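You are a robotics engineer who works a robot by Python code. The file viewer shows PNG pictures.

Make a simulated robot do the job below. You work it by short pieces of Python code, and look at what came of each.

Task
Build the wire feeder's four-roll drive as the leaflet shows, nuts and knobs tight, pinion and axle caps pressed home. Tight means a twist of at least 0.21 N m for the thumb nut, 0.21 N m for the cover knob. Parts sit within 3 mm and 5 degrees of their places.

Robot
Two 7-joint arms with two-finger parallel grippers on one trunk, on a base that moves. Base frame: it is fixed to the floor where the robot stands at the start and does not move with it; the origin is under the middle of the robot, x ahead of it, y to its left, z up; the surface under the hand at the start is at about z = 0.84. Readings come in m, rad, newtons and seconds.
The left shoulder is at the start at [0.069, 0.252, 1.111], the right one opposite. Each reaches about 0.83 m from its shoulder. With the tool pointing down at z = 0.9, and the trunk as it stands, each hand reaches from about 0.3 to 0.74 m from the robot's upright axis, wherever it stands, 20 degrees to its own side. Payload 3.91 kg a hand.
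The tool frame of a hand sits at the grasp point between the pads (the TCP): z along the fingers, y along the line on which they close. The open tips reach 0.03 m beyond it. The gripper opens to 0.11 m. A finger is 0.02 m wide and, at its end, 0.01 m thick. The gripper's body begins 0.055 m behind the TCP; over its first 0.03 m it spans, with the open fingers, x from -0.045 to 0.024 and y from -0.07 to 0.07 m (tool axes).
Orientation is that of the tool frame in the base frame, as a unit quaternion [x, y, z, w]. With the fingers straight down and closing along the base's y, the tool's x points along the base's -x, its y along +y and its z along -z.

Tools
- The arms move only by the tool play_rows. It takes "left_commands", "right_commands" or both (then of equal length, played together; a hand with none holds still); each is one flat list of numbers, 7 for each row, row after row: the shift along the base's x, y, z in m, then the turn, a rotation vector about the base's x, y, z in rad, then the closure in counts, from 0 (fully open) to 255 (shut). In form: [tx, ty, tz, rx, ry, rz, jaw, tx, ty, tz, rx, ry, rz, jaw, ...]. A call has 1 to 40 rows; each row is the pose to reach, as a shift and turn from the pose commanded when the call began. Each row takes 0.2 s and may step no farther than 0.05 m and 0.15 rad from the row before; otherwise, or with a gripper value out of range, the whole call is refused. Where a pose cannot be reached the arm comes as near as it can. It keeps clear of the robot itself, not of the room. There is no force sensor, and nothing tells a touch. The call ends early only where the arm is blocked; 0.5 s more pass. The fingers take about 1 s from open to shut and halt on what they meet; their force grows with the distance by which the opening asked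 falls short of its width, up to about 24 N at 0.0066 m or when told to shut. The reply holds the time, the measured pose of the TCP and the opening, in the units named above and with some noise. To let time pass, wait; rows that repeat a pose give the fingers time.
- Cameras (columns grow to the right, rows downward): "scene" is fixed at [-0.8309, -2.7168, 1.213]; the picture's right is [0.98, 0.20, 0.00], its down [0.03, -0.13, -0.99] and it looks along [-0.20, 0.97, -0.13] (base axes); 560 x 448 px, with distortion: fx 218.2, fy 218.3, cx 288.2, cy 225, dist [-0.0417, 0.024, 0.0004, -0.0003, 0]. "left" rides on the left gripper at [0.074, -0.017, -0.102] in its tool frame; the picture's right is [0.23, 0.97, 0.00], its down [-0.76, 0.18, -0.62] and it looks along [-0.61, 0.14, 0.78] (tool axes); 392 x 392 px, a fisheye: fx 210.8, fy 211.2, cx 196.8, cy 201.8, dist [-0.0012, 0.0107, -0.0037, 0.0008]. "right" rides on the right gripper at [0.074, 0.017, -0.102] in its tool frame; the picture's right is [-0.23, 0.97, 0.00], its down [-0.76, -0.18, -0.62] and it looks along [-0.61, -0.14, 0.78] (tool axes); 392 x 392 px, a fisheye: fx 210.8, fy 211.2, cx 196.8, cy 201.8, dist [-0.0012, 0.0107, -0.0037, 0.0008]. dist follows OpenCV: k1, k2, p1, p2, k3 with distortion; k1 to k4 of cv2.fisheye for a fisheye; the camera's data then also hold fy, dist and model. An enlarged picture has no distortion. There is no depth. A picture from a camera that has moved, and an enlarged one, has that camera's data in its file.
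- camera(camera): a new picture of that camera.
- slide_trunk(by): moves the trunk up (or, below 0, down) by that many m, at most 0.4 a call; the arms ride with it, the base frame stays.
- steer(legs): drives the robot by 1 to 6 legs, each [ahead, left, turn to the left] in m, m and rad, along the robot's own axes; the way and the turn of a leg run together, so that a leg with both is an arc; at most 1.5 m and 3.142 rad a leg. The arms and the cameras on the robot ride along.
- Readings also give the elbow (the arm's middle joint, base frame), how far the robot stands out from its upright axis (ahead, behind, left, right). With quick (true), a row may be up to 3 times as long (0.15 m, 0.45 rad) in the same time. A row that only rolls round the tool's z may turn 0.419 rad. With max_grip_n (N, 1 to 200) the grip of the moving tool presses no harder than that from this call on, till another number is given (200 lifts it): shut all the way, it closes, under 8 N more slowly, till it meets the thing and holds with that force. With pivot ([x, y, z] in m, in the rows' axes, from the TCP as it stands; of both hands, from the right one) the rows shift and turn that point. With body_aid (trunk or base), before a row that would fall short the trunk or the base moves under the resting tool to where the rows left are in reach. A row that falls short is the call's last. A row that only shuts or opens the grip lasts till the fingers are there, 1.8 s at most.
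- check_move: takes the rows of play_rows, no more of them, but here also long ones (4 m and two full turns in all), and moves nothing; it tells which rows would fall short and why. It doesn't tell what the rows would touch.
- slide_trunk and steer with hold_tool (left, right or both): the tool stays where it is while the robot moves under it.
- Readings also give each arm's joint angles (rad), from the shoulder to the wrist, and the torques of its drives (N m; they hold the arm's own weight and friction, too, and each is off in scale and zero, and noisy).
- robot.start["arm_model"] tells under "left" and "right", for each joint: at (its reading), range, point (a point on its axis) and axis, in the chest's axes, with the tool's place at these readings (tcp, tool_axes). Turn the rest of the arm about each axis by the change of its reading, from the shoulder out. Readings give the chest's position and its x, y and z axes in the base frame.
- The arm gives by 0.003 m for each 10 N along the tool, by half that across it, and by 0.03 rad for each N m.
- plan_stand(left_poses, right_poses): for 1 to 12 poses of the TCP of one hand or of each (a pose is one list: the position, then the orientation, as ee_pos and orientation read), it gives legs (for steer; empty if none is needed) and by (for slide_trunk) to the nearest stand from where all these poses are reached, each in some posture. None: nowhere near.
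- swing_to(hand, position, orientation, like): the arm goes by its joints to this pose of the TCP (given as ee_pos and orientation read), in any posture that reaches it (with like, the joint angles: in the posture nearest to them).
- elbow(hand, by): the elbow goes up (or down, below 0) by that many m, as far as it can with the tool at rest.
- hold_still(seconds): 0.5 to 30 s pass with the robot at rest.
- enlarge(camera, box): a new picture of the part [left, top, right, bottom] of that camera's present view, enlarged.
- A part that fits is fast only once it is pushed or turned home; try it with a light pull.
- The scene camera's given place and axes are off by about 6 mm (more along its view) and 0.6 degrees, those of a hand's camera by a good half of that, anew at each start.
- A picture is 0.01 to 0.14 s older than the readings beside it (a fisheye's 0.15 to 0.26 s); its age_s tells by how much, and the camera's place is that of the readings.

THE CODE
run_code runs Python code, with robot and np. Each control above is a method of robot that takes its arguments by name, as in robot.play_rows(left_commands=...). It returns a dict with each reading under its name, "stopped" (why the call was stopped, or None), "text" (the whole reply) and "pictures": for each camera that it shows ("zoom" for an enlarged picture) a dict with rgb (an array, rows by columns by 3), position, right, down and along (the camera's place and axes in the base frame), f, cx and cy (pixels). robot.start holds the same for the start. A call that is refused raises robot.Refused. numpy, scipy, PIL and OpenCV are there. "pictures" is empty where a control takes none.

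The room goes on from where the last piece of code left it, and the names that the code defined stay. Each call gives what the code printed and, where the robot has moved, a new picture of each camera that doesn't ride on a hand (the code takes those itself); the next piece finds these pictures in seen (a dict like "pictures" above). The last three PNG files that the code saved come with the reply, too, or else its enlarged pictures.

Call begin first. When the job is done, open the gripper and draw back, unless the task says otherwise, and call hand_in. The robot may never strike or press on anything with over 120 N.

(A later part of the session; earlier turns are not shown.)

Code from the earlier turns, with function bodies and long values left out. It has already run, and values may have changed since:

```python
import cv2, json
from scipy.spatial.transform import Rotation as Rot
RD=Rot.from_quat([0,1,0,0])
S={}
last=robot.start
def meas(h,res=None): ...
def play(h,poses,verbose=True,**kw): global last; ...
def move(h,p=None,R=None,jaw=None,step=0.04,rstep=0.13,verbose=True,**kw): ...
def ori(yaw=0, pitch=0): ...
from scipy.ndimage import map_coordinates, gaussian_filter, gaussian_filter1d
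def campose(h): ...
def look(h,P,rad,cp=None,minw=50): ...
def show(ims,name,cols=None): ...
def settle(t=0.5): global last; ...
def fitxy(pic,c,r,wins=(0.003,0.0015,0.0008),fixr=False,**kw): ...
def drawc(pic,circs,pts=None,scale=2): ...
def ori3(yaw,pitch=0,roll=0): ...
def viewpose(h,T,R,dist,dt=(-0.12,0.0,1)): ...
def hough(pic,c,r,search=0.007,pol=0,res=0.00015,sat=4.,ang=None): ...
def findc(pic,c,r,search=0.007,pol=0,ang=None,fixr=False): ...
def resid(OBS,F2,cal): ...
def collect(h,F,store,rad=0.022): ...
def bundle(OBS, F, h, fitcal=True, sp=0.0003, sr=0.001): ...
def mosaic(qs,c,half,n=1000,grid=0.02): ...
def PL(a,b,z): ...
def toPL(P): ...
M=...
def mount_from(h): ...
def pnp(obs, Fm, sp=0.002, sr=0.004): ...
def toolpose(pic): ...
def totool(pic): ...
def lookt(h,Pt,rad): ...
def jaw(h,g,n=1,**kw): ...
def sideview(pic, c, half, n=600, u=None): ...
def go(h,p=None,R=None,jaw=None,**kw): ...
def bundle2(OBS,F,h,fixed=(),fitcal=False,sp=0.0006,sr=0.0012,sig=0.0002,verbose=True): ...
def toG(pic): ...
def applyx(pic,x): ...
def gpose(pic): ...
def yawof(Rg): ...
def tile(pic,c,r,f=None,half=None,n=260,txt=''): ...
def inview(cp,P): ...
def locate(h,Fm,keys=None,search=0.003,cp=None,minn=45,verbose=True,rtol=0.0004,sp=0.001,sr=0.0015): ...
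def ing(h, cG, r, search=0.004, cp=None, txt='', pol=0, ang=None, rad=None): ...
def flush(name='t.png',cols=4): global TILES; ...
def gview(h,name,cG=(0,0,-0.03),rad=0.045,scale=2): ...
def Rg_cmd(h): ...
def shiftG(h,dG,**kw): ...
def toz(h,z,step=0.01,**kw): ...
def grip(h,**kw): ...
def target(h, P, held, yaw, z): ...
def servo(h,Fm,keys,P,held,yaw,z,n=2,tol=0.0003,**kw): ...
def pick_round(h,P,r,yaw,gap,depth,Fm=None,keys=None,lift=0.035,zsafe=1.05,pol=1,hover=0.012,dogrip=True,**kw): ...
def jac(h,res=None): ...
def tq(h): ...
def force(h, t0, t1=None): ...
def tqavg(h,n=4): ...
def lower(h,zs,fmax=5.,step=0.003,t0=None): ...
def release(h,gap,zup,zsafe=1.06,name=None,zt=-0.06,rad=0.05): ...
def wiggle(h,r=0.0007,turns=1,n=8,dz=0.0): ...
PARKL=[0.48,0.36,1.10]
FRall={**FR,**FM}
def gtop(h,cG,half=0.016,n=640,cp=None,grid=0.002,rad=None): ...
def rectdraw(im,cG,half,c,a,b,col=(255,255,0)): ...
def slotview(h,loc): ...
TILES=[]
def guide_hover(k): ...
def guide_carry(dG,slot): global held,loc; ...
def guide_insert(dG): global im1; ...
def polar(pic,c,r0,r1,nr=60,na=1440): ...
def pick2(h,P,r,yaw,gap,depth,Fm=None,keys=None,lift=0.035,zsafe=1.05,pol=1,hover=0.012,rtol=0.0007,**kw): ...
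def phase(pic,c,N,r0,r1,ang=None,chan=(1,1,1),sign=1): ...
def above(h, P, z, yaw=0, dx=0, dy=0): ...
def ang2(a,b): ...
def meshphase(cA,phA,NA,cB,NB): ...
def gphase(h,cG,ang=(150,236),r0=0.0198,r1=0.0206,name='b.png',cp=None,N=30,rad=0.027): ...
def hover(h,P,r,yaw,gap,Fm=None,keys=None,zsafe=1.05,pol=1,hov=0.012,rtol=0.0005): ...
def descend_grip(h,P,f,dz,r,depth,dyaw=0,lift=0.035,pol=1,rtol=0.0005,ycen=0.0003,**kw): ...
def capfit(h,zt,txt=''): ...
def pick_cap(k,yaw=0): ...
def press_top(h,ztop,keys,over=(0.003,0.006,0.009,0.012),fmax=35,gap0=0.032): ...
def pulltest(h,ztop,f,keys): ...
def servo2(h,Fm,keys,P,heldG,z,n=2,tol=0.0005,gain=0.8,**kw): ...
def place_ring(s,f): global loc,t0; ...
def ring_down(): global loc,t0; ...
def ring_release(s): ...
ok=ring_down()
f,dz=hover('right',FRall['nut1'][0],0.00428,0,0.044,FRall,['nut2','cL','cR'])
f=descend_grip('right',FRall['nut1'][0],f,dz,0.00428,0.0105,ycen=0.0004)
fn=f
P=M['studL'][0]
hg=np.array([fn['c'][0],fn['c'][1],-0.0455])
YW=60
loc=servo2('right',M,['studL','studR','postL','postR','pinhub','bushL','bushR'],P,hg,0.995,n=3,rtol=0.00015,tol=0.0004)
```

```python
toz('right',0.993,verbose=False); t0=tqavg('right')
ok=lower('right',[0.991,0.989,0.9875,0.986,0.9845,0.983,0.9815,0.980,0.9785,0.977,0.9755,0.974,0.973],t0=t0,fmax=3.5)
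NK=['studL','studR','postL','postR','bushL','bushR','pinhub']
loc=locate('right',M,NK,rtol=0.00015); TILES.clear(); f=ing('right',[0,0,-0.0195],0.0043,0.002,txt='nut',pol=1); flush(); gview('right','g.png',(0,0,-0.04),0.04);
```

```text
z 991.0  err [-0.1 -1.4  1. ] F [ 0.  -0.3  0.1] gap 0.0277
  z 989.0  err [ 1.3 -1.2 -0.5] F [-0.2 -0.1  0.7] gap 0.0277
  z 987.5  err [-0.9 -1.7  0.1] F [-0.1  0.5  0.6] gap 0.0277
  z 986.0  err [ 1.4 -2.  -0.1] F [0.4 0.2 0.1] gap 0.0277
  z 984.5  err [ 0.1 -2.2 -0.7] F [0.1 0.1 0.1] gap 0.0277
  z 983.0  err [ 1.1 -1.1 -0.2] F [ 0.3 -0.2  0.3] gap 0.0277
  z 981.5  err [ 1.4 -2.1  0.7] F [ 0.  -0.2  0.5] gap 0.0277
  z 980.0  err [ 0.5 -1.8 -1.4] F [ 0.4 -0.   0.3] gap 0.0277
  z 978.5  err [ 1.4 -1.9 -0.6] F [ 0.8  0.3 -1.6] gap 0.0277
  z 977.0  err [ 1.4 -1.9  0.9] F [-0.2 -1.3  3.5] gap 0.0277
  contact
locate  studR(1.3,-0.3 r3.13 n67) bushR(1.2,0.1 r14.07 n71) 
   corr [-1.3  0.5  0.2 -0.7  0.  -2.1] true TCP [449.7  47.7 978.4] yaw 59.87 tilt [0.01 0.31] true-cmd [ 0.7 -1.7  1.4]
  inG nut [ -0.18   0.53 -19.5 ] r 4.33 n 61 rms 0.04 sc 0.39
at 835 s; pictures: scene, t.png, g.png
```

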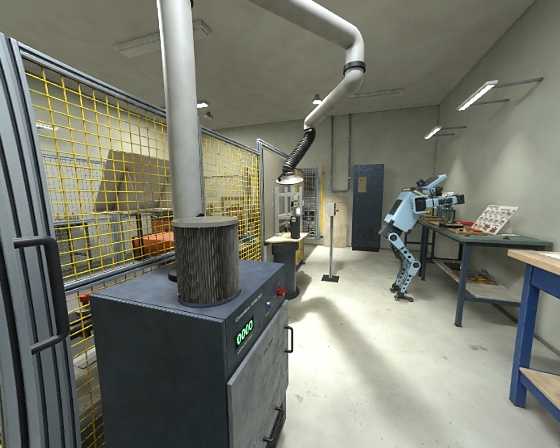

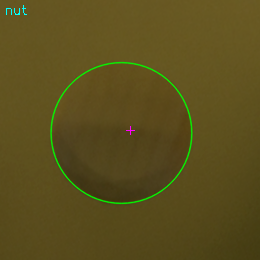

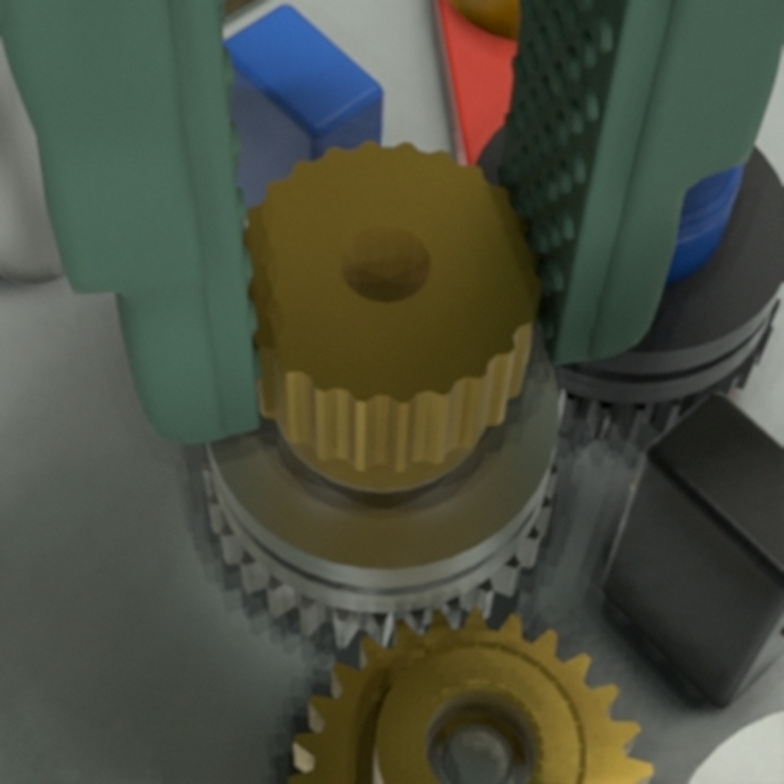

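```python
def cyaw(h): return YAWC[h]
YAWC={'right':60.}
def turn(h,dyaw,dz=0,held=(0,0),rstep=7.4):
    y0=YAWC[h]; hv=np.array([held[0],held[1],0]); C=S[h]['p']+Rot.from_euler('z',y0,degrees=True).apply(hv)
    n=int(np.ceil(abs(dyaw)/rstep)); ps=[]
    for i in range(1,n+1):
        y=y0+dyaw*i/n; ps.append((C-Rot.from_euler('z',y,degrees=True).apply(hv)+[0,0,dz*i/n],ori(y),S[h]['jaw']))
    play(h,ps,verbose=False); YAWC[h]=y0+dyaw
    if last['stopped'] or 'out of reach' in last['text']: raise RuntimeError(last['text'])
def status(h,t0,n=2,txt=''):
    T=[tq(h)]
    for i in range(n): settle(0.5); T.append(tq(h))
    t1=np.mean(T,0); Fw=force(h,t0,t1); pm,Rm=meas(h)
    ye=np.degrees((Rm*S[h]['R'].inv()).as_rotvec())
    print('%s yaw %.0f zcmd %.1f err'%(txt,YAWC[h],S[h]['p'][2]*1000),np.round((pm-S[h]['p'])*1000,1),'F',np.round(Fw[:3],1),'tq7 %.3f'%(t1[6]-t0[6]),'yawerr %.2f'%ye[2],'gap',last[h+'_finger_gap'])
    return Fw,t1[6]-t0[6]
print(np.degrees((S['right']['R']*RD.inv()).as_rotvec()))
hn=fn['c'][:2]
for i in range(4):
    turn('right',-30,-0.0001,hn); Fw,tz=status('right',t0)
    if abs(tz)>0.15: break
loc=locate('right',M,NK,rtol=0.00015); TILES.clear(); f=ing('right',[0,0,-0.0195],0.0043,0.002,txt='nut',pol=1); TILES.clear(); gview('right','g.png',(0,0,-0.04),0.04);
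```

```text
[ 0.  0. 60.]
 yaw 30 zcmd 976.9 err [ 1.6 -1.7  0.9] F [-0.7 -1.1  4.3] tq7 -0.004 yawerr -0.09 gap 0.0277
 yaw 0 zcmd 976.8 err [ 1.8 -1.7  0.9] F [-0.3 -0.7  4.8] tq7 0.029 yawerr 0.00 gap 0.0277
 yaw -30 zcmd 976.7 err [ 2.1 -1.9  0.9] F [1.2 0.3 4.8] tq7 0.022 yawerr -0.13 gap 0.0277
 yaw -60 zcmd 976.6 err [ 2.2 -2.   0.9] F [ 0.3 -1.9  4.8] tq7 0.019 yawerr -0.16 gap 0.0277
locate  postL(1.8,0.5 r2.03 n72) bushL(2.4,0.4 r14.07 n71) 
   corr [-1.6 -0.7 -1.1  0.2  0.9  0.3] true TCP [449.4  48.  977.1] yaw -60.08 tilt [ 0.26 -0.14] true-cmd [ 1.3 -1.2  0.5]
  inG nut [ -0.18   0.52 -19.5 ] r 4.33 n 72 rms 0.02 sc 0.68
at 844 s; pictures: scene, g.png
```

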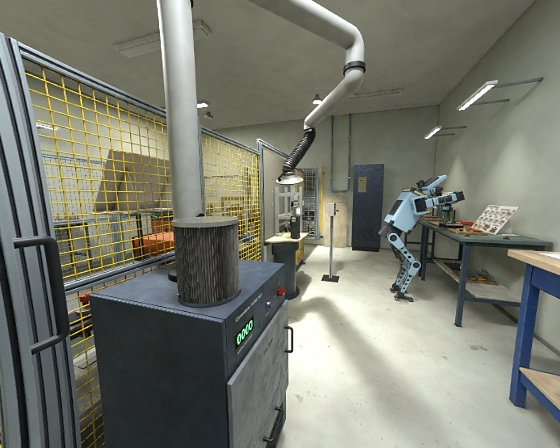

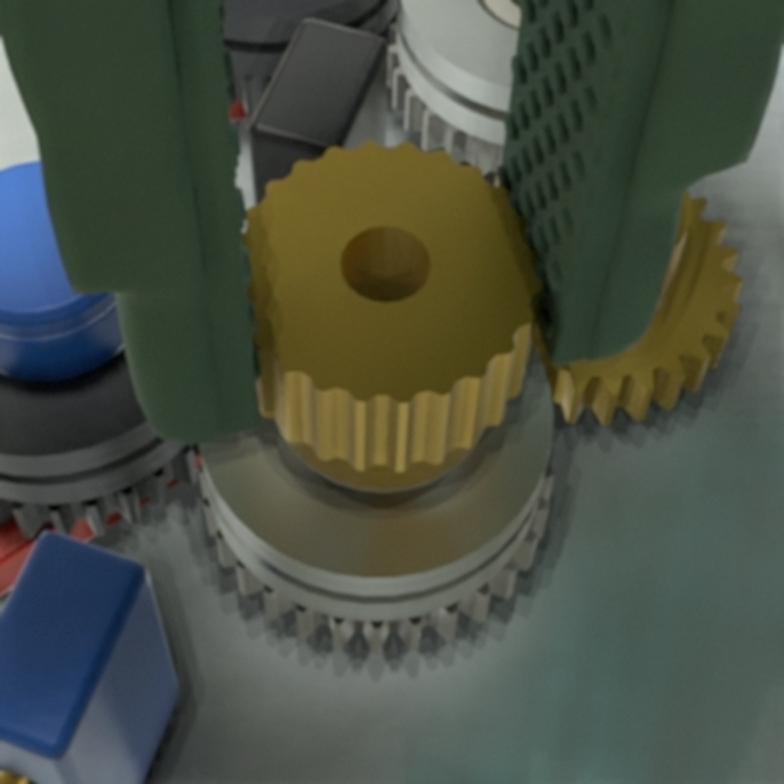

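```python
def regrip(h,gap,ystart,held):
    jaw(h,gap,2,verbose=False); turn(h,ystart-YAWC[h],0,held,rstep=8.4); grip(h)
def screw(h,held,pitch,t0,gapopen,ystart=60,yend=-270,step=30,thr=0.12,maxsteps=30):
    for i in range(maxsteps):
        if YAWC[h]-step<yend-1e-6: regrip(h,gapopen,ystart,held)
        turn(h,-step,-pitch*step/360,held); Fw,tz=status(h,t0)
        if abs(tz)>thr: return True
        if abs(Fw[2])>3: p=S[h]['p'].copy(); p[2]+=np.sign(Fw[2])*0.0006; move(h,p,verbose=False)
        if np.hypot(*Fw[:2])>6: print('side force'); return False
    return False
toz('right',S['right']['p'][2]+0.0009,verbose=False)
done=screw('right',hn,0.00125,t0,0.039,maxsteps=18)
print(done); loc=locate('right',M,NK,rtol=0.00015); TILES.clear(); f=ing('right',[0,0,-0.0195],0.0043,0.002,txt='nut',pol=1); TILES.clear(); gview('right','g.png',(0,0,-0.04),0.04);
```

```text
yaw -90 zcmd 977.4 err [ 2.2 -2.3  0. ] F [-0.2 -2.   2.5] tq7 0.019 yawerr -0.32 gap 0.0277
 yaw -120 zcmd 977.3 err [ 1.5 -2.3 -0.4] F [-0.4 -1.8  2.9] tq7 0.022 yawerr 0.00 gap 0.0277
 yaw -150 zcmd 977.2 err [ 1.2 -2.5 -0.4] F [-3.7 -2.9  3.2] tq7 0.029 yawerr -0.20 gap 0.0277
 yaw -180 zcmd 977.7 err [ 1.  -2.4 -1. ] F [-4.9 -2.5 -0.2] tq7 0.033 yawerr -0.46 gap 0.0277
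 yaw -210 zcmd 977.6 err [ 0.8 -2.3 -1. ] F [-5.7 -2.9  2.6] tq7 0.029 yawerr -0.27 gap 0.0277
side force
False
locate  studR(-0.5,0.0 r3.10 n66) postR(-0.4,-0.5 r2.04 n72) bushL(0.4,0.6 r14.05 n71) 
   corr [-0.2  0.2 -0.8 -1.6 -0.4  1.2] true TCP [450.1  48.3 976.3] yaw 149.99 tilt [-0.25  0.23] true-cmd [ 1.5 -1.7 -1.3]
  inG nut [ -0.22   0.6  -19.5 ] r 4.31 n 24 rms 0.11 sc 0.12
at 857 s; pictures: scene, g.png
```

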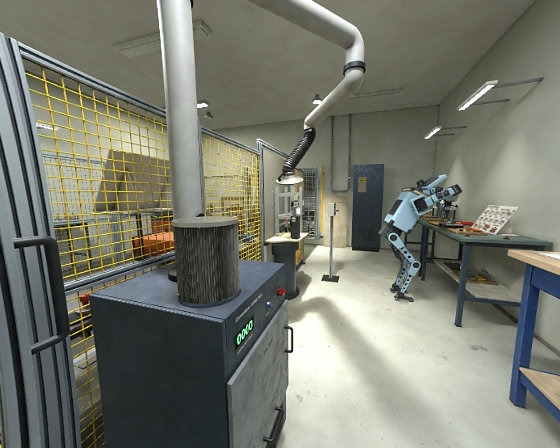

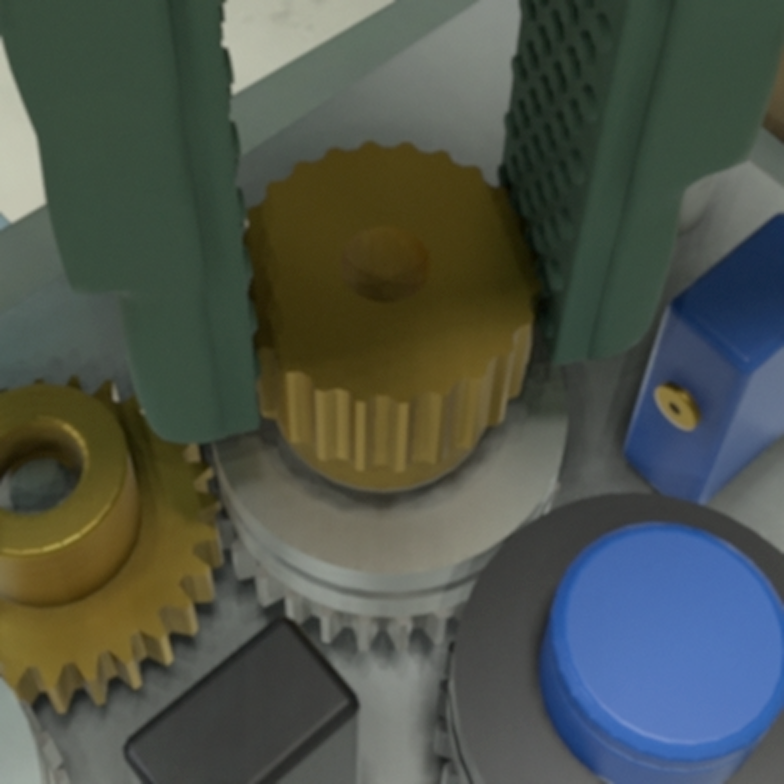

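```python
def baseline(h,gap,ys,held=(0,0)):
    jaw(h,gap,2,verbose=False); B={}
    for y in ys:
        if abs(y-YAWC[h])>1e-6: turn(h,y-YAWC[h],0,held,rstep=8.4)
        B[y]=tqavg(h,3)
    return B
B=baseline('right',0.039,[-270,-210,-150,-90,-30,30,60],hn)
for y in B: print(y,np.round(force('right',t0,B[y])[:3],1),np.round(B[y]-t0,2))
loc=locate('right',M,NK,rtol=0.00015); TILES.clear(); f=ing('right',[0,0,-0.0195],0.0043,0.002,txt='nut',pol=0); flush()
```

```text
-270 [-7.9  2.   5. ] [-2.69  3.   -1.97 -2.76 -0.03  0.   -0.04]
-210 [-5.4  1.2  2.6] [-1.5   2.01 -1.07 -1.9  -0.04 -0.02 -0.02]
-150 [-4.   0.3  1.8] [-1.14  1.21 -0.66 -1.46 -0.05 -0.04 -0.  ]
-90 [-2.  -0.1  1.2] [-0.67  0.48 -0.4  -0.7  -0.03 -0.05  0.01]
-30 [-1.1  0.   1.2] [-0.62  0.3  -0.42 -0.39  0.02 -0.03  0.  ]
30 [-0.1  0.   1.1] [-0.71  0.04 -0.2   0.01  0.01 -0.03  0.01]
60 [-0.3 -0.3  1. ] [-0.66 -0.12 -0.17 -0.04  0.   -0.02 -0.01]
locate  studR(0.5,-1.1 r3.11 n66) bushL(0.7,-1.1 r14.04 n50) bushR(0.2,-0.4 r14.00 n71) 
   corr [-0.6  1.5  0.8 -3.5  1.5 -0.5] true TCP [449.7  47.9 977.2] yaw 59.81 tilt [0.05 0.46] true-cmd [ 0.7 -1.4 -0.4]
  inG nut [ -0.61   0.5  -19.5 ] r 4.32 n 58 rms 0.04 sc 0.46
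at 881 s; pictures: scene, t.png
```

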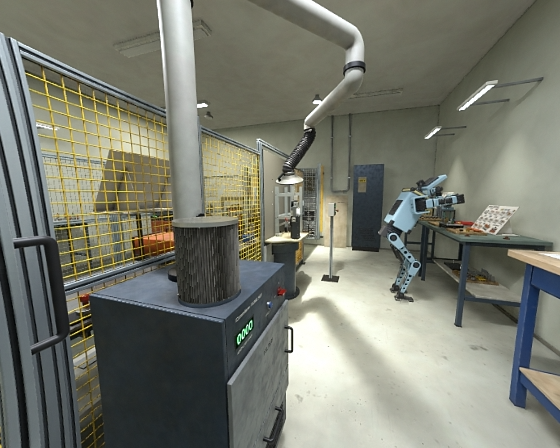

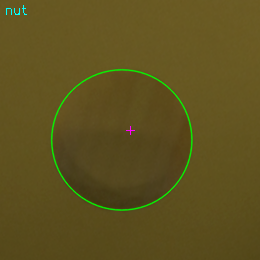

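```python
def bl(B,y):
    ys=sorted(B); T=np.array([B[k] for k in ys]); out=np.array([np.interp(y,ys,T[:,j]) for j in range(7)]); out[6]=T[:,6].mean(); return out
def screw(h,held,pitch,B,gapopen,ystart=60,yend=-240,step=30,thr=0.1,maxsteps=30):
    for i in range(maxsteps):
        if YAWC[h]-step<yend-1e-6: regrip(h,gapopen,ystart,held)
        turn(h,-step,-pitch*step/360,held); Fw,tz=status(h,bl(B,YAWC[h]))
        if abs(tz)>thr: return True
        if abs(Fw[2])>3.5: p=S[h]['p'].copy(); p[2]+=np.sign(Fw[2])*0.0006; move(h,p,verbose=False)
        if np.hypot(*Fw[:2])>10: print('side force'); return False
    return False
p=S['right']['p'].copy(); p[2]-=0.0003; move('right',p,verbose=False); grip('right')
done=screw('right',(0,0),0.00125,B,0.039,maxsteps=30)
print(done); loc=locate('right',M,NK,rtol=0.00015); TILES.clear(); f=ing('right',[0,0,-0.0195],0.0043,0.002,txt='nut',pol=0); TILES.clear(); gview('right','g.png',(0,0,-0.04),0.04);
```

```text
gripped, gap 0.0281
 yaw 30 zcmd 977.2 err [ 2.1 -1.6 -0.1] F [ 0.1 -2.6  0.3] tq7 0.047 yawerr -0.34 gap 0.0281
 yaw 0 zcmd 977.1 err [ 2.2 -1.8 -0.1] F [ 0.1 -0.2  0. ] tq7 -0.016 yawerr -0.11 gap 0.0281
 yaw -30 zcmd 977.0 err [ 2.1 -1.9 -0.1] F [ 0.3 -3.   0.1] tq7 0.050 yawerr -0.16 gap 0.0281
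 yaw -60 zcmd 976.9 err [ 1.9 -2.  -0.1] F [-0.3 -3.4  0.7] tq7 0.004 yawerr -0.16 gap 0.0281
 yaw -90 zcmd 976.8 err [ 0.5 -0.7 -0.5] F [-0.4 -3.   0.7] tq7 0.040 yawerr -0.32 gap 0.0281
 yaw -120 zcmd 976.7 err [ 0.4 -0.7 -0.5] F [-2.2 -4.4  0.3] tq7 0.054 yawerr 0.00 gap 0.0281
 yaw -150 zcmd 976.5 err [ 0.2 -0.6 -0.4] F [-0.2 -2.9  0.8] tq7 0.027 yawerr -0.34 gap 0.0281
 yaw -180 zcmd 976.4 err [ 0.2 -0.5 -0.4] F [-2.4 -1.5  0.4] tq7 0.027 yawerr -0.46 gap 0.0281
 yaw -210 zcmd 976.3 err [ 0.2 -0.4 -0.4] F [-3.2 -0.9  0.5] tq7 0.060 yawerr -0.49 gap 0.0281
 yaw -240 zcmd 976.2 err [ 0.3 -0.3 -0.4] F [-0.2 -0.3 -0. ] tq7 0.050 yawerr -0.16 gap 0.0281
gripped, gap 0.0278
 yaw 30 zcmd 976.1 err [-0.4 -1.8 -0.7] F [-0.2 -0.6  0.8] tq7 -0.050 yawerr 0.02 gap 0.0278
 yaw 0 zcmd 976.0 err [-0.4 -2.  -0.7] F [ 0.6 -3.3  0.2] tq7 0.050 yawerr -0.23 gap 0.0278
 yaw -30 zcmd 975.9 err [-0.4 -2.1 -0.7] F [ 0.4 -3.5 -0. ] tq7 0.010 yawerr -0.13 gap 0.0278
 yaw -60 zcmd 975.8 err [-0.5 -2.2 -0.8] F [ 0.2 -3.4  0.5] tq7 0.027 yawerr -0.41 gap 0.0278
 yaw -90 zcmd 975.7 err [ 0.7 -1.8 -0.3] F [ 0.1 -3.8  0.4] tq7 0.004 yawerr -0.16 gap 0.0278
 yaw -120 zcmd 975.6 err [ 0.5 -1.8 -0.3] F [-0.9 -4.   0.7] tq7 0.044 yawerr -0.10 gap 0.0278
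 yaw -150 zcmd 975.5 err [ 0.3 -1.7 -0.3] F [-0.5 -3.6  0.8] tq7 0.040 yawerr -0.20 gap 0.0278
 yaw -180 zcmd 975.4 err [ 0.3 -1.6 -0.3] F [-1.3 -1.7 -0.2] tq7 0.060 yawerr -0.00 gap 0.0278
 yaw -210 zcmd 975.3 err [ 0.3 -1.4 -0.3] F [ 0.5 -0.6 -0.4] tq7 0.004 yawerr -0.13 gap 0.0278
 yaw -240 zcmd 975.2 err [ 0.4 -1.3 -0.3] F [ 1.3 -0.4 -0.4] tq7 0.017 yawerr -0.00 gap 0.0278
gripped, gap 0.0278
 yaw 30 zcmd 975.1 err [ 1.2 -1.2  0.5] F [ 0.2 -0.2 -0.3] tq7 -0.010 yawerr 0.02 gap 0.0278
 yaw 0 zcmd 975.0 err [ 1.3 -1.5  0.5] F [ 0.5 -0.  -0.1] tq7 0.007 yawerr -0.23 gap 0.0278
 yaw -30 zcmd 974.9 err [ 1.3 -2.9  0.7] F [ 0.7 -3.2 -0.1] tq7 0.060 yawerr -0.02 gap 0.0278
 yaw -60 zcmd 974.8 err [ 1.  -3.1  0.7] F [ 0.1 -3.3  0.6] tq7 -0.026 yawerr -0.00 gap 0.0278
 yaw -90 zcmd 974.7 err [ 1.6 -2.6  0.2] F [ 0.2 -2.8  0.5] tq7 0.020 yawerr -0.16 gap 0.0278
 yaw -120 zcmd 974.6 err [ 1.3 -2.5  0.2] F [-1.2 -3.5  1.5] tq7 0.074 yawerr -0.10 gap 0.0278
 yaw -150 zcmd 974.5 err [ 1.1 -2.3  0.2] F [-0.7 -3.9  1.1] tq7 0.164 yawerr 0.02 gap 0.0278
True
locate  studR(0.3,-0.3 r2.96 n63) postL(0.2,-0.7 r1.97 n59) bushL(0.2,-0.6 r13.97 n68) bushR(-0.2,0.7 r13.93 n71) 
   corr [-0.9  1.7  0.4 -6.9 -5.4  2.1] true TCP [449.3  48.4 973.6] yaw -149.70 tilt [-0.22  0.24] true-cmd [ 0.3 -1.  -0.8]
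  inG nut [ -0.7    0.55 -19.5 ] r 4.33 n 55 rms 0.04 sc 0.47
at 965 s; pictures: scene, g.png
```

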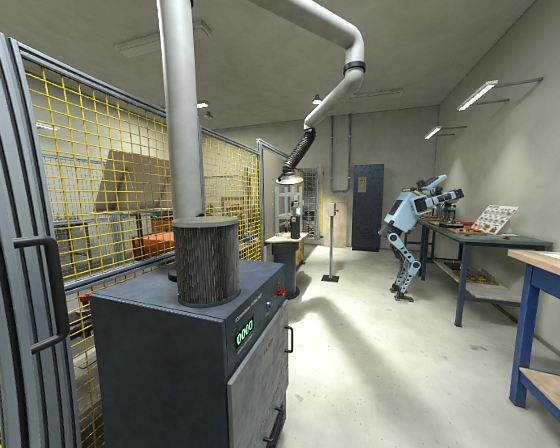

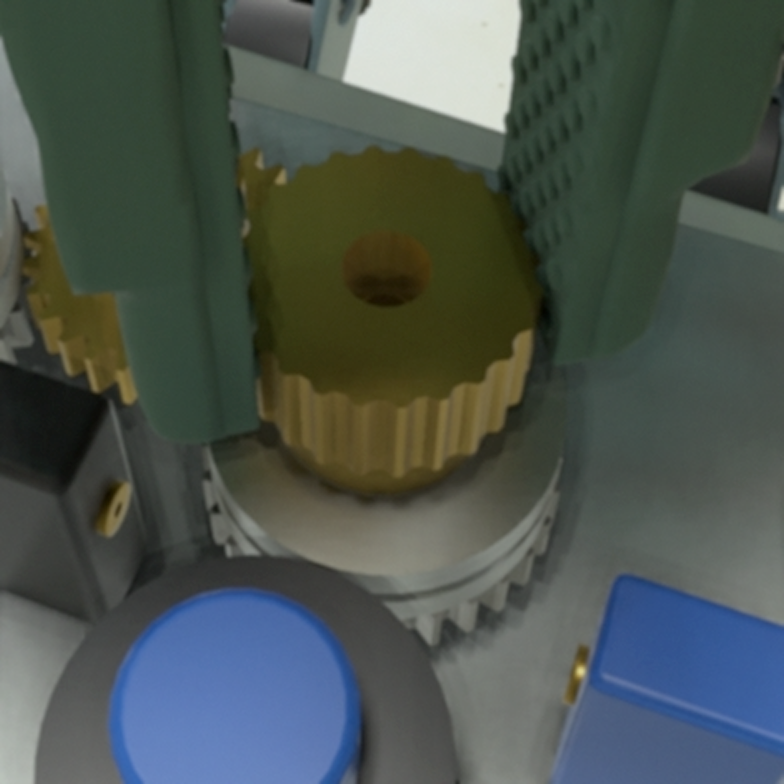

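```python
def knurl(h,c,N,r0,r1,ang=(130,215)):
    q=toG(look(h,c,0.021,toG(campose(h)))); pl=polar(q,np.array(c),r0-0.002,r1+0.002,50,1440)[:,100*4:250*4]
    return phase(q,np.array(c),N,r0,r1,[ang])[0],pl
def tighten(h,B,c,N,r0,r1,step=6,nmax=12,goal=0.36):
    pls=[]; ph0,pl=knurl(h,c,N,r0,r1); pls.append(pl); prev=ph0; slip=0
    for i in range(nmax):
        turn(h,-step,0); Fw,tz=status(h,bl(B,YAWC[h]),n=7); ph,pl=knurl(h,c,N,r0,r1); pls.append(pl)
        slip+=(ph-prev+180/N)%(360/N)-180/N; prev=ph; print('      slip in fingers %.1f deg'%slip)
        if tz>goal or slip>8: break
    show([cv2.resize(np.clip(255*(p/255.)**0.6,0,255).astype(np.uint8),None,fx=2,fy=1.3) for p in pls],'b.png',1)
tighten('right',B,[-0.0007,0.00055,-0.0195],24,0.0143,0.0148,nmax=8)
```

```text
yaw -156 zcmd 974.5 err [ 0.8 -2.  -1. ] F [-1.3 -3.9  0.9] tq7 0.072 yawerr -0.10 gap 0.0278
      slip in fingers 0.1 deg
 yaw -162 zcmd 974.5 err [ 0.9 -2.  -1. ] F [-1.1 -1.5  0. ] tq7 0.097 yawerr 0.19 gap 0.0278
      slip in fingers 0.2 deg
 yaw -168 zcmd 974.5 err [ 0.8 -1.9 -1.1] F [-1.7 -1.4 -0.2] tq7 0.107 yawerr 0.06 gap 0.0278
      slip in fingers 0.3 deg
 yaw -174 zcmd 974.5 err [ 0.8 -1.9 -1.1] F [-1.9 -0.9  0.1] tq7 0.119 yawerr -0.27 gap 0.0278
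      slip in fingers 0.3 deg
 yaw -180 zcmd 974.5 err [ 0.9 -1.8 -1.1] F [-1.9 -0.6  0. ] tq7 0.102 yawerr -0.00 gap 0.0278
      slip in fingers 0.5 deg
 yaw -186 zcmd 974.5 err [ 0.9 -1.8 -1.2] F [-1.9 -1.1 -0.5] tq7 0.139 yawerr 0.04 gap 0.0278
      slip in fingers 0.9 deg
 yaw -192 zcmd 974.5 err [ 0.9 -1.7 -1.2] F [ 0.1 -0.8 -0.3] tq7 0.083 yawerr -0.05 gap 0.0278
      slip in fingers 1.3 deg
 yaw -198 zcmd 974.5 err [ 1.  -1.6 -1.2] F [-1.9 -0.6 -0.1] tq7 0.123 yawerr -0.06 gap 0.0278
      slip in fingers 0.9 deg
at 998 s; pictures: scene, b.png
```

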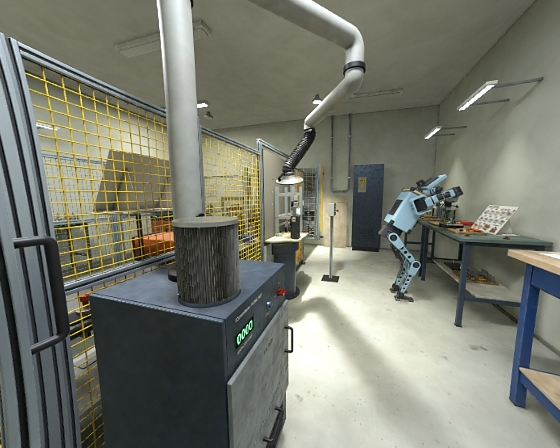

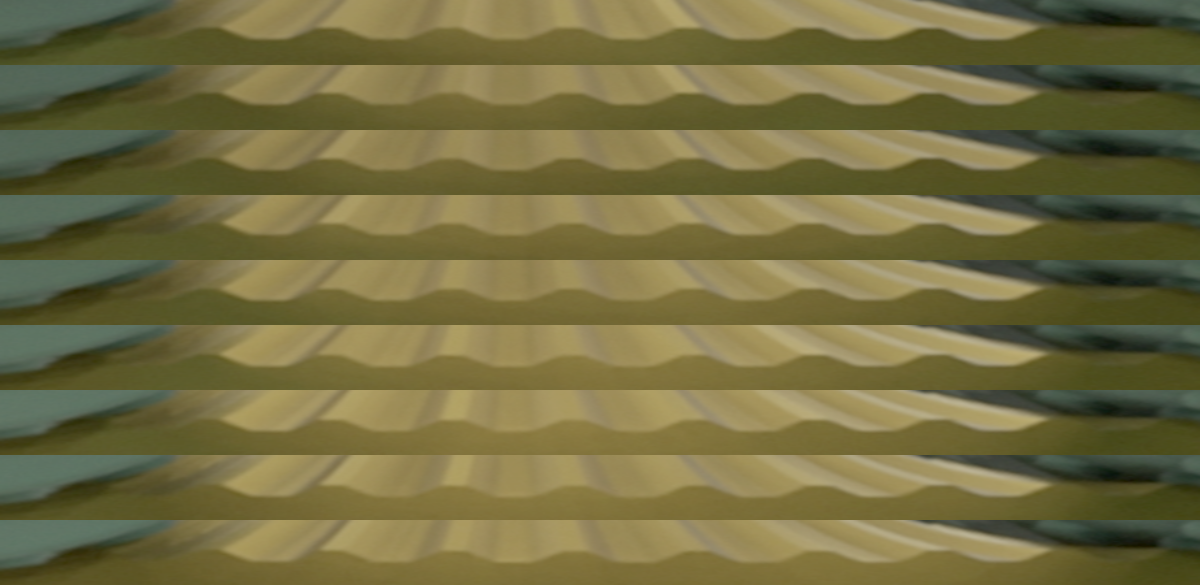

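```python
regrip('right',0.039,60,(0,0))
f=ing('right',[0,0,-0.0195],0.0043,0.002,txt='nut',pol=0); TILES.clear()
tighten('right',B,f['c'],24,0.0143,0.0148,step=7,nmax=14,goal=0.33)
```

```text
gripped, gap 0.0283
  inG nut [ -0.66   0.56 -19.5 ] r 4.32 n 45 rms 0.02 sc 0.45
 yaw 53 zcmd 974.5 err [ 0.5 -1.   0.6] F [ 0.8 -0.1  0.1] tq7 0.099 yawerr -0.13 gap 0.0282
      slip in fingers 6.8 deg
 yaw 46 zcmd 974.5 err [ 0.5 -1.   0.6] F [ 0.4 -0.1 -0.1] tq7 0.013 yawerr -0.10 gap 0.0278
      slip in fingers 13.8 deg
at 1014 s; pictures: scene, b.png
```

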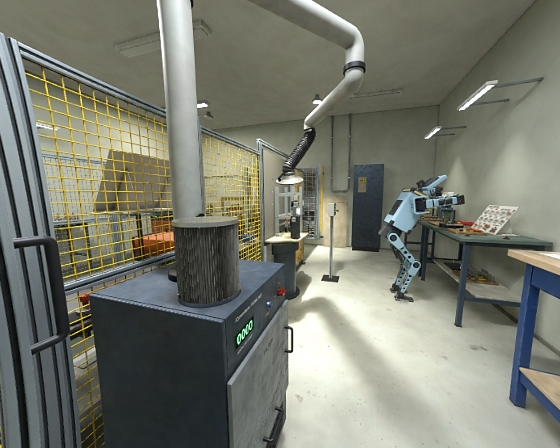

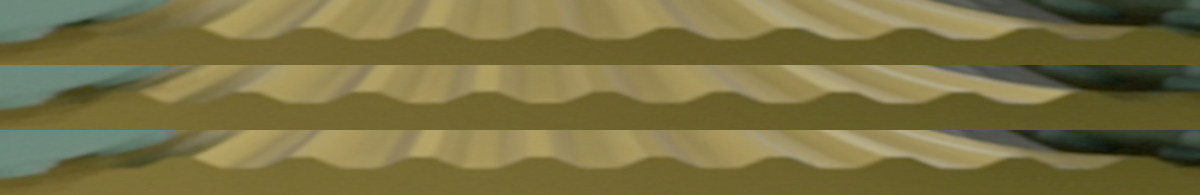

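```python
def tighten(h,B,c,N,r0,r1,step=4,nmax=12,goal=0.36,maxslip=30,n=9):
    pls=[]; ph0,pl=knurl(h,c,N,r0,r1); pls.append(pl); prev=ph0; slip=0
    for i in range(nmax):
        turn(h,-step,0); Fw,tz=status(h,bl(B,YAWC[h]),n=n); ph,pl=knurl(h,c,N,r0,r1); pls.append(pl)
        slip+=(ph-prev+180/N)%(360/N)-180/N; prev=ph; print('      slip in fingers %.1f deg, nut turned %.1f'%(slip,step*(i+1)-slip))
        if tz>goal or slip>maxslip: break
    show([cv2.resize(np.clip(255*(p/255.)**0.6,0,255).astype(np.uint8),None,fx=2,fy=1.0) for p in pls],'b.png',1)
tighten('right',B,f['c'],24,0.0143,0.0148,step=4,nmax=14,goal=0.33)
```

```text
yaw 42 zcmd 974.5 err [ 0.3 -1.3  0.6] F [ 2.8 -0.2  0.3] tq7 0.138 yawerr -0.06 gap 0.0276
      slip in fingers 3.5 deg, nut turned 0.5
 yaw 38 zcmd 974.5 err [ 0.2 -1.4  0.6] F [ 0.3 -0.4  0. ] tq7 0.142 yawerr 0.17 gap 0.0276
      slip in fingers 4.8 deg, nut turned 3.2
 yaw 34 zcmd 974.5 err [ 0.2 -1.4  0.6] F [ 0.4 -0.2 -0.1] tq7 0.144 yawerr 0.19 gap 0.0276
      slip in fingers 5.2 deg, nut turned 6.8
 yaw 30 zcmd 974.5 err [ 0.2 -1.4  0.6] F [ 0.3 -0.3 -0.2] tq7 0.159 yawerr 0.02 gap 0.0276
      slip in fingers 6.7 deg, nut turned 9.3
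 yaw 26 zcmd 974.5 err [ 0.1 -1.4  0.5] F [ 0.2 -0.4 -0.1] tq7 0.161 yawerr 0.24 gap 0.0276
      slip in fingers 8.4 deg, nut turned 11.6
 yaw 22 zcmd 974.5 err [ 0.1 -1.4  0.5] F [ 0.4 -0.4 -0.1] tq7 0.172 yawerr 0.26 gap 0.0276
      slip in fingers 9.9 deg, nut turned 14.1
 yaw 18 zcmd 974.5 err [ 0.9 -1.5 -0.3] F [ 0.3 -0.5 -0.1] tq7 0.184 yawerr 0.30 gap 0.0276
      slip in fingers 10.5 deg, nut turned 17.5
 yaw 14 zcmd 974.5 err [ 0.8 -1.4 -0.3] F [ 0.3 -3.   0.5] tq7 0.181 yawerr 0.01 gap 0.0276
      slip in fingers 10.5 deg, nut turned 21.5
 yaw 10 zcmd 974.5 err [ 0.9 -1.4 -0.3] F [-0.1 -0.5 -0.1] tq7 0.174 yawerr 0.21 gap 0.0281
      slip in fingers 13.4 deg, nut turned 22.6
 yaw 6 zcmd 974.5 err [ 0.9 -1.4 -0.3] F [ 0.1 -0.3 -0.1] tq7 0.175 yawerr -0.16 gap 0.0283
      slip in fingers 17.5 deg, nut turned 22.5
 yaw 2 zcmd 974.5 err [ 0.8 -1.4 -0.3] F [-0.1 -0.3 -0.1] tq7 0.162 yawerr 0.06 gap 0.0285
      slip in fingers 20.9 deg, nut turned 23.1
 yaw -2 zcmd 974.5 err [ 0.7 -1.4 -0.3] F [ 0.1 -0.3 -0.2] tq7 0.149 yawerr 0.28 gap 0.0282
      slip in fingers 24.2 deg, nut turned 23.8
 yaw -6 zcmd 974.5 err [ 0.7 -1.4 -0.3] F [ 0.3 -0.1  0. ] tq7 0.146 yawerr 0.27 gap 0.0282
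      slip in fingers 27.8 deg, nut turned 24.2
 yaw -10 zcmd 974.5 err [ 0.6 -1.4 -0.3] F [-0.2 -0.3 -0.1] tq7 0.101 yawerr 0.24 gap 0.0285
      slip in fingers 31.5 deg, nut turned 24.5
at 1086 s; pictures: scene, b.png
```

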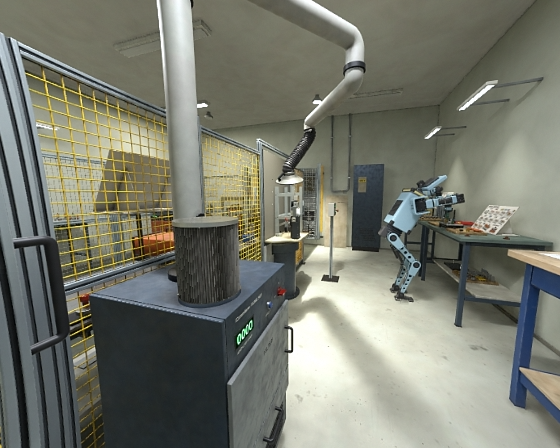

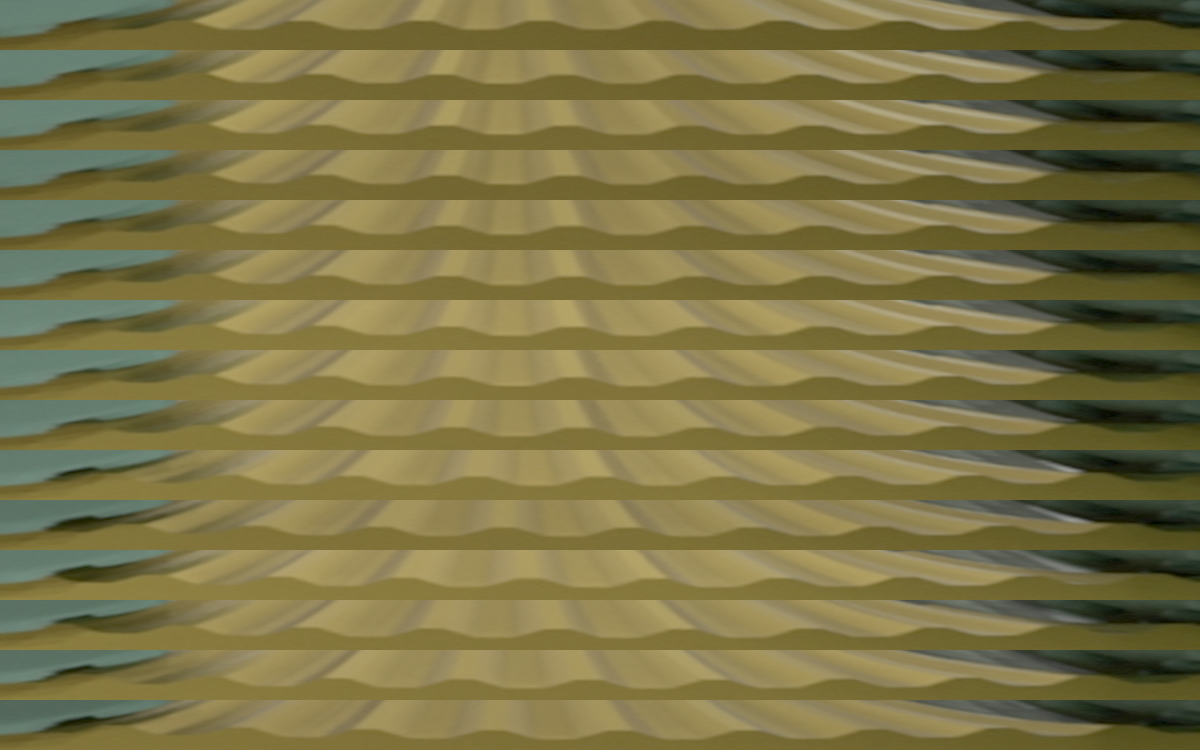

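```python
def knurl(h,c,N,r0,r1,ang=(130,215)):
    q=toG(look(h,c,0.021,toG(campose(h)))); pl=polar(q,np.array(c),r0-0.002,r1+0.002,90,1440)
    g=np.linalg.norm(np.gradient(gaussian_filter(pl.astype(float),(1.5,1.5,0)),axis=0),axis=2)[15:75]**3
    rad=-(g*np.arange(60)[:,None]).sum(0)/g.sum(0); th=np.arange(1440)/4
    k=int(1440/N); hp=rad-np.convolve(np.r_[rad[-k:],rad,rad[:k]],np.ones(k)/k,'same')[k:-k]
    u=(th-ang[0])/(ang[1]-ang[0]); w=np.where((u>0)&(u<1),np.sin(np.pi*u)**2,0)
    return (np.degrees(np.angle((hp*w*np.exp(1j*np.radians(th)*N)).sum()))/N)%(360/N),pl[::2,100*4:250*4]
cN=f['c']; z7=np.mean([B[y][6] for y in B]); prev,_=knurl('right',cN,24,0.0143,0.0148); slip=0; TS=[]
for i in range(12):
    turn('right',-5,0); ser=[tq('right')[6]-z7]
    for k in range(7): settle(0.5); ser.append(tq('right')[6]-z7)
    ph,_=knurl('right',cN,24,0.0143,0.0148); slip+=(ph-prev+5)%15-5; prev=ph; TS.append(ser)
    print(YAWC['right'],np.round(ser,2),'mean %.3f'%np.mean(ser),'slip %.1f nut %.1f'%(slip,5*(i+1)-slip),'gap',last['right_finger_gap'],'q7',last['right_joint angles'][6])
print(np.mean(TS,0))
```

```text
-15.0 [ 0.11  0.1   0.    0.04 -0.02  0.   -0.06 -0.04] mean 0.017 slip 5.4 nut -0.4 gap 0.028 q7 -1.384
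-20.0 [0.46 0.26 0.1  0.04 0.19 0.21 0.21 0.19] mean 0.208 slip 7.6 nut 2.4 gap 0.028 q7 -1.302
-25.0 [0.45 0.28 0.12 0.12 0.11 0.12 0.14 0.1 ] mean 0.180 slip 13.7 nut 1.3 gap 0.028 q7 -1.215
-30.0 [0.35 0.33 0.24 0.13 0.13 0.09 0.15 0.11] mean 0.192 slip 17.3 nut 2.7 gap 0.0283 q7 -1.131
-35.0 [0.3  0.14 0.13 0.15 0.12 0.12 0.14 0.11] mean 0.152 slip 22.3 nut 2.7 gap 0.0283 q7 -1.049
-40.0 [0.24 0.11 0.15 0.1  0.15 0.1  0.14 0.12] mean 0.139 slip 26.9 nut 3.1 gap 0.0286 q7 -0.963
-45.0 [0.2  0.09 0.13 0.05 0.07 0.08 0.07 0.09] mean 0.098 slip 31.9 nut 3.1 gap 0.0281 q7 -0.878
-50.0 [0.2  0.12 0.12 0.17 0.05 0.13 0.14 0.11] mean 0.130 slip 36.7 nut 3.3 gap 0.0277 q7 -0.792
-55.0 [ 0.51  0.29  0.22  0.01  0.1   0.2   0.23 -0.06] mean 0.188 slip 35.4 nut 9.6 gap 0.028 q7 -0.702
-60.0 [0.42 0.31 0.14 0.19 0.17 0.11 0.08 0.11] mean 0.192 slip 44.8 nut 5.2 gap 0.028 q7 -0.62
-65.0 [0.39 0.23 0.16 0.09 0.09 0.14 0.14 0.12] mean 0.170 slip 49.2 nut 5.8 gap 0.0287 q7 -0.532
-70.0 [0.31 0.23 0.13 0.14 0.16 0.12 0.17 0.11] mean 0.172 slip 53.6 nut 6.4 gap 0.0286 q7 -0.45
[0.3288 0.208  0.1371 0.103  0.1105 0.1188 0.1296 0.0896]
at 1135 s; pictures: scene, 3609_zoom.png, 3618_zoom.png, 3619_zoom.png
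```

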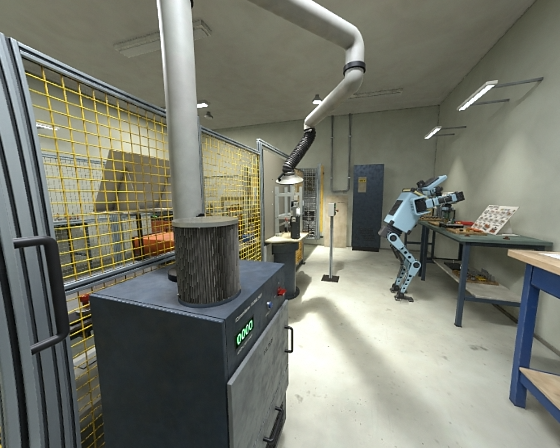

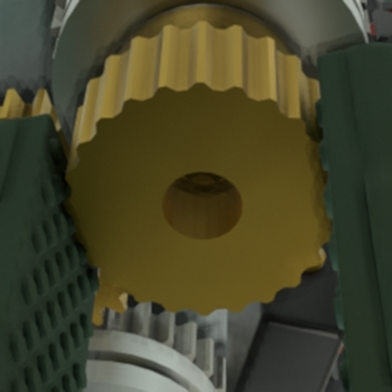

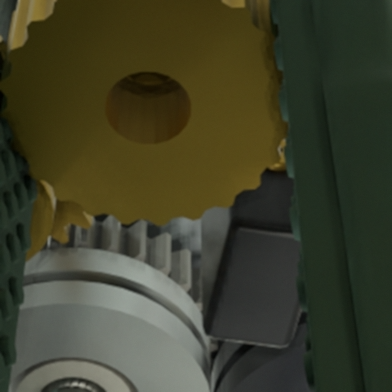

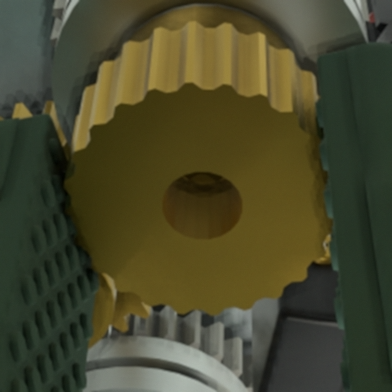

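```python
h='right'
T1=[]
for i in range(16):
    turn(h,-5,0); T1.append(tq(h)[6])
print('gripped',np.round(T1,2),np.mean(T1), YAWC, last['right_finger_gap'])
jaw(h,0.039,2,verbose=False)
T0=[]
for i in range(10):
    turn(h,-5,0); T0.append(tq(h)[6])
print('open',np.round(T0,2),np.mean(T0),YAWC)
gview(h,'g.png',(0,0,-0.02),0.04)
```

```text
gripped [0.23 0.11 0.33 0.47 0.38 0.28 0.21 0.15 0.18 0.46 0.41 0.34 0.27 0.15 0.07 0.42] 0.27875000000000005 {'right': -150.0} 0.0276
open [-0.11  0.02 -0.05 -0.09 -0.03 -0.01 -0.04  0.03 -0.1   0.  ] -0.038 {'right': -200.0}
at 1151 s; pictures: scene, g.png
```

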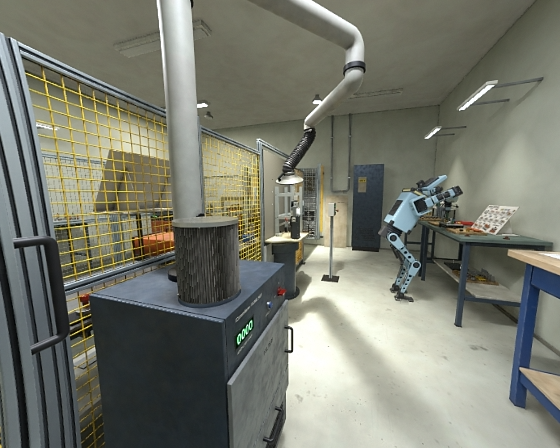

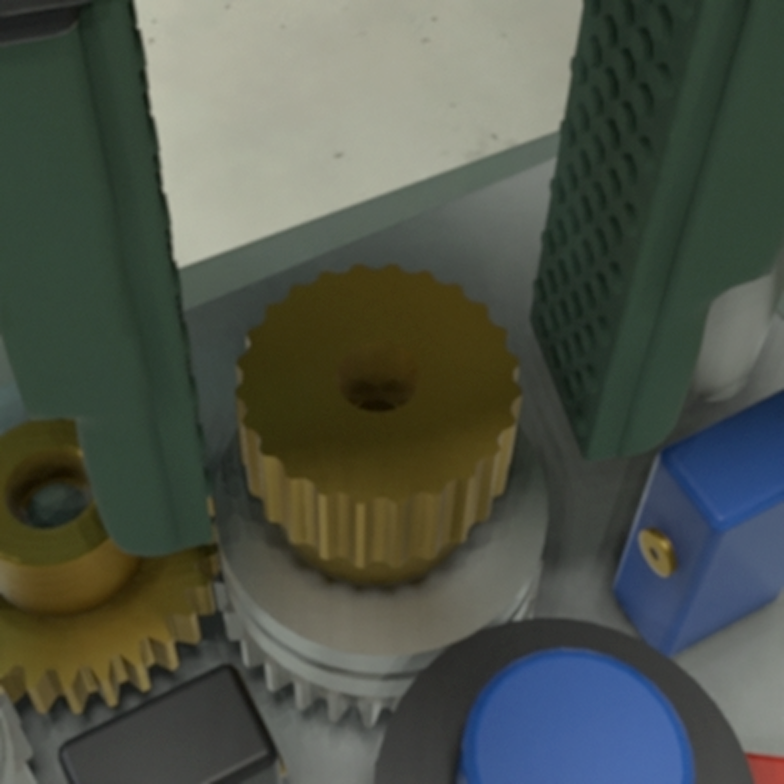

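```python
h='right'
toz(h,1.06,0.02,verbose=False)
turn(h,200,0,rstep=8.4)
print(YAWC, meas(h)[0])
P=FRall['nut2'][0]
f,dz=hover(h,P,0.00428,0,0.044,FRall,['nut2','cR','cL']); print(dz)
flush(); gview(h,'g.png',(0,0,-0.04),0.07)
```

```text
{'right': 0.0} [0.45   0.0472 1.0598]
locate  nut2(-0.4,0.5 r4.32 n72) cR(-0.4,0.5 r3.38 n72) cL(-0.5,0.4 r3.31 n72) 
   corr [ 0.3 -0.4  0.1 -0.1 -0.3 -0.1] true TCP [ 450.  -366.1  932. ] yaw 0.18 tilt [-0.04  0.09] true-cmd [ 0.6 -1.2 -0.2]
  inG hover [ -0.59   1.3  -41.82] r 4.33 n 72 rms 0.03 sc 0.68
0.0001786337033117258
at 1163 s; pictures: scene, t.png, g.png
```

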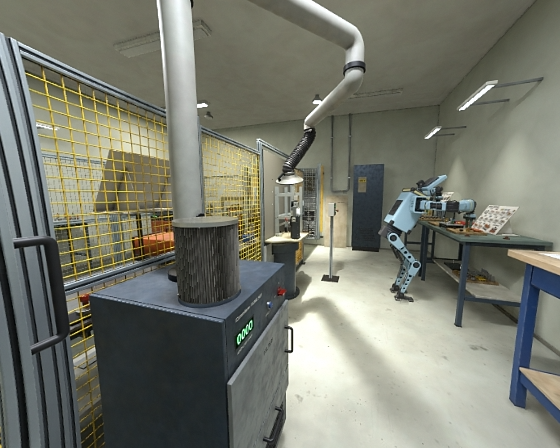

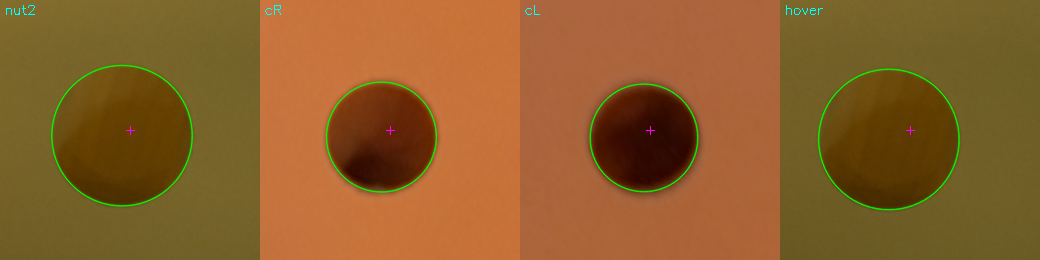

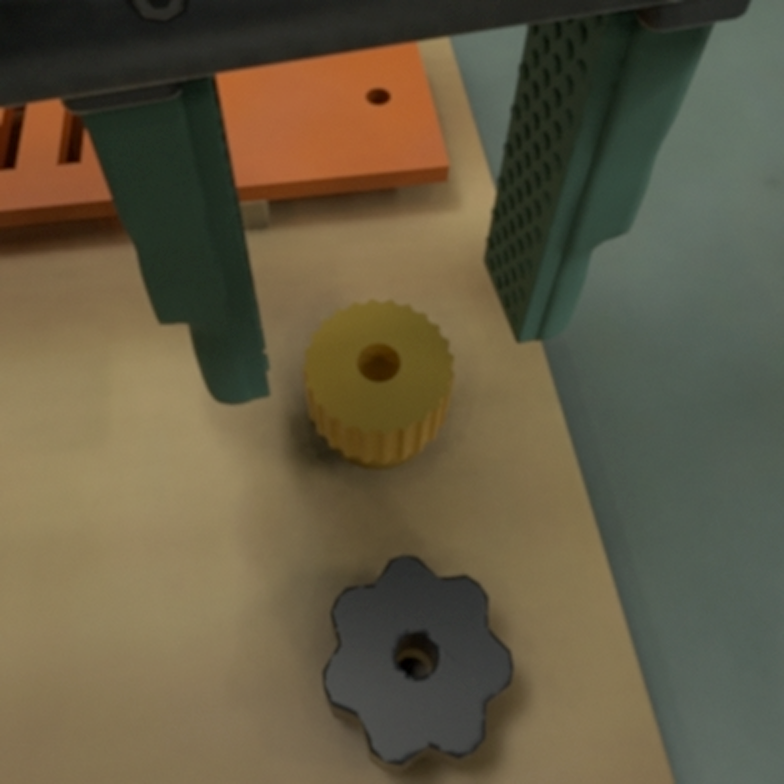

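```python
f=descend_grip(h,P,f,dz,0.00428,0.0105,ycen=0.0004); hg=f['c'].copy(); print(hg)
toz(h,1.06,0.03,verbose=False)
PS=M['studR'][0]
go(h,target(h,PS,hg,60,1.06),ori(60),verbose=False); YAWC[h]=60
toz(h,1.005,0.02,verbose=False); settle(0.7)
f=ing(h,[0,0,-0.0195],0.00428,0.003,txt='held',pol=1); hg=f['c'].copy()
loc=locate(h,M,NK,rtol=0.00015)
flush(); gview(h,'g.png',(0,0,-0.04),0.06)
```

```text
inG down [  0.18   0.19 -19.5 ] r 4.33 n 72 rms 0.02 sc 0.71
gripped, gap 0.028
  inG held [  0.08   0.5  -19.5 ] r 4.33 n 72 rms 0.02 sc 0.77
[ 0.0001  0.0005 -0.0195]
  inG held [  0.08   0.49 -19.5 ] r 4.34 n 72 rms 0.03 sc 0.56
locate  bushR(1.7,1.5 r14.06 n72) 
   corr [-0.8 -1.3 -1.  -0.4  0.7 -0.2] true TCP [ 448.2  -23.1 1003.2] yaw 59.82 tilt [0.03 0.21] true-cmd [ 1.8 -2.7 -1.8]
at 1173 s; pictures: scene, t.png, g.png
```

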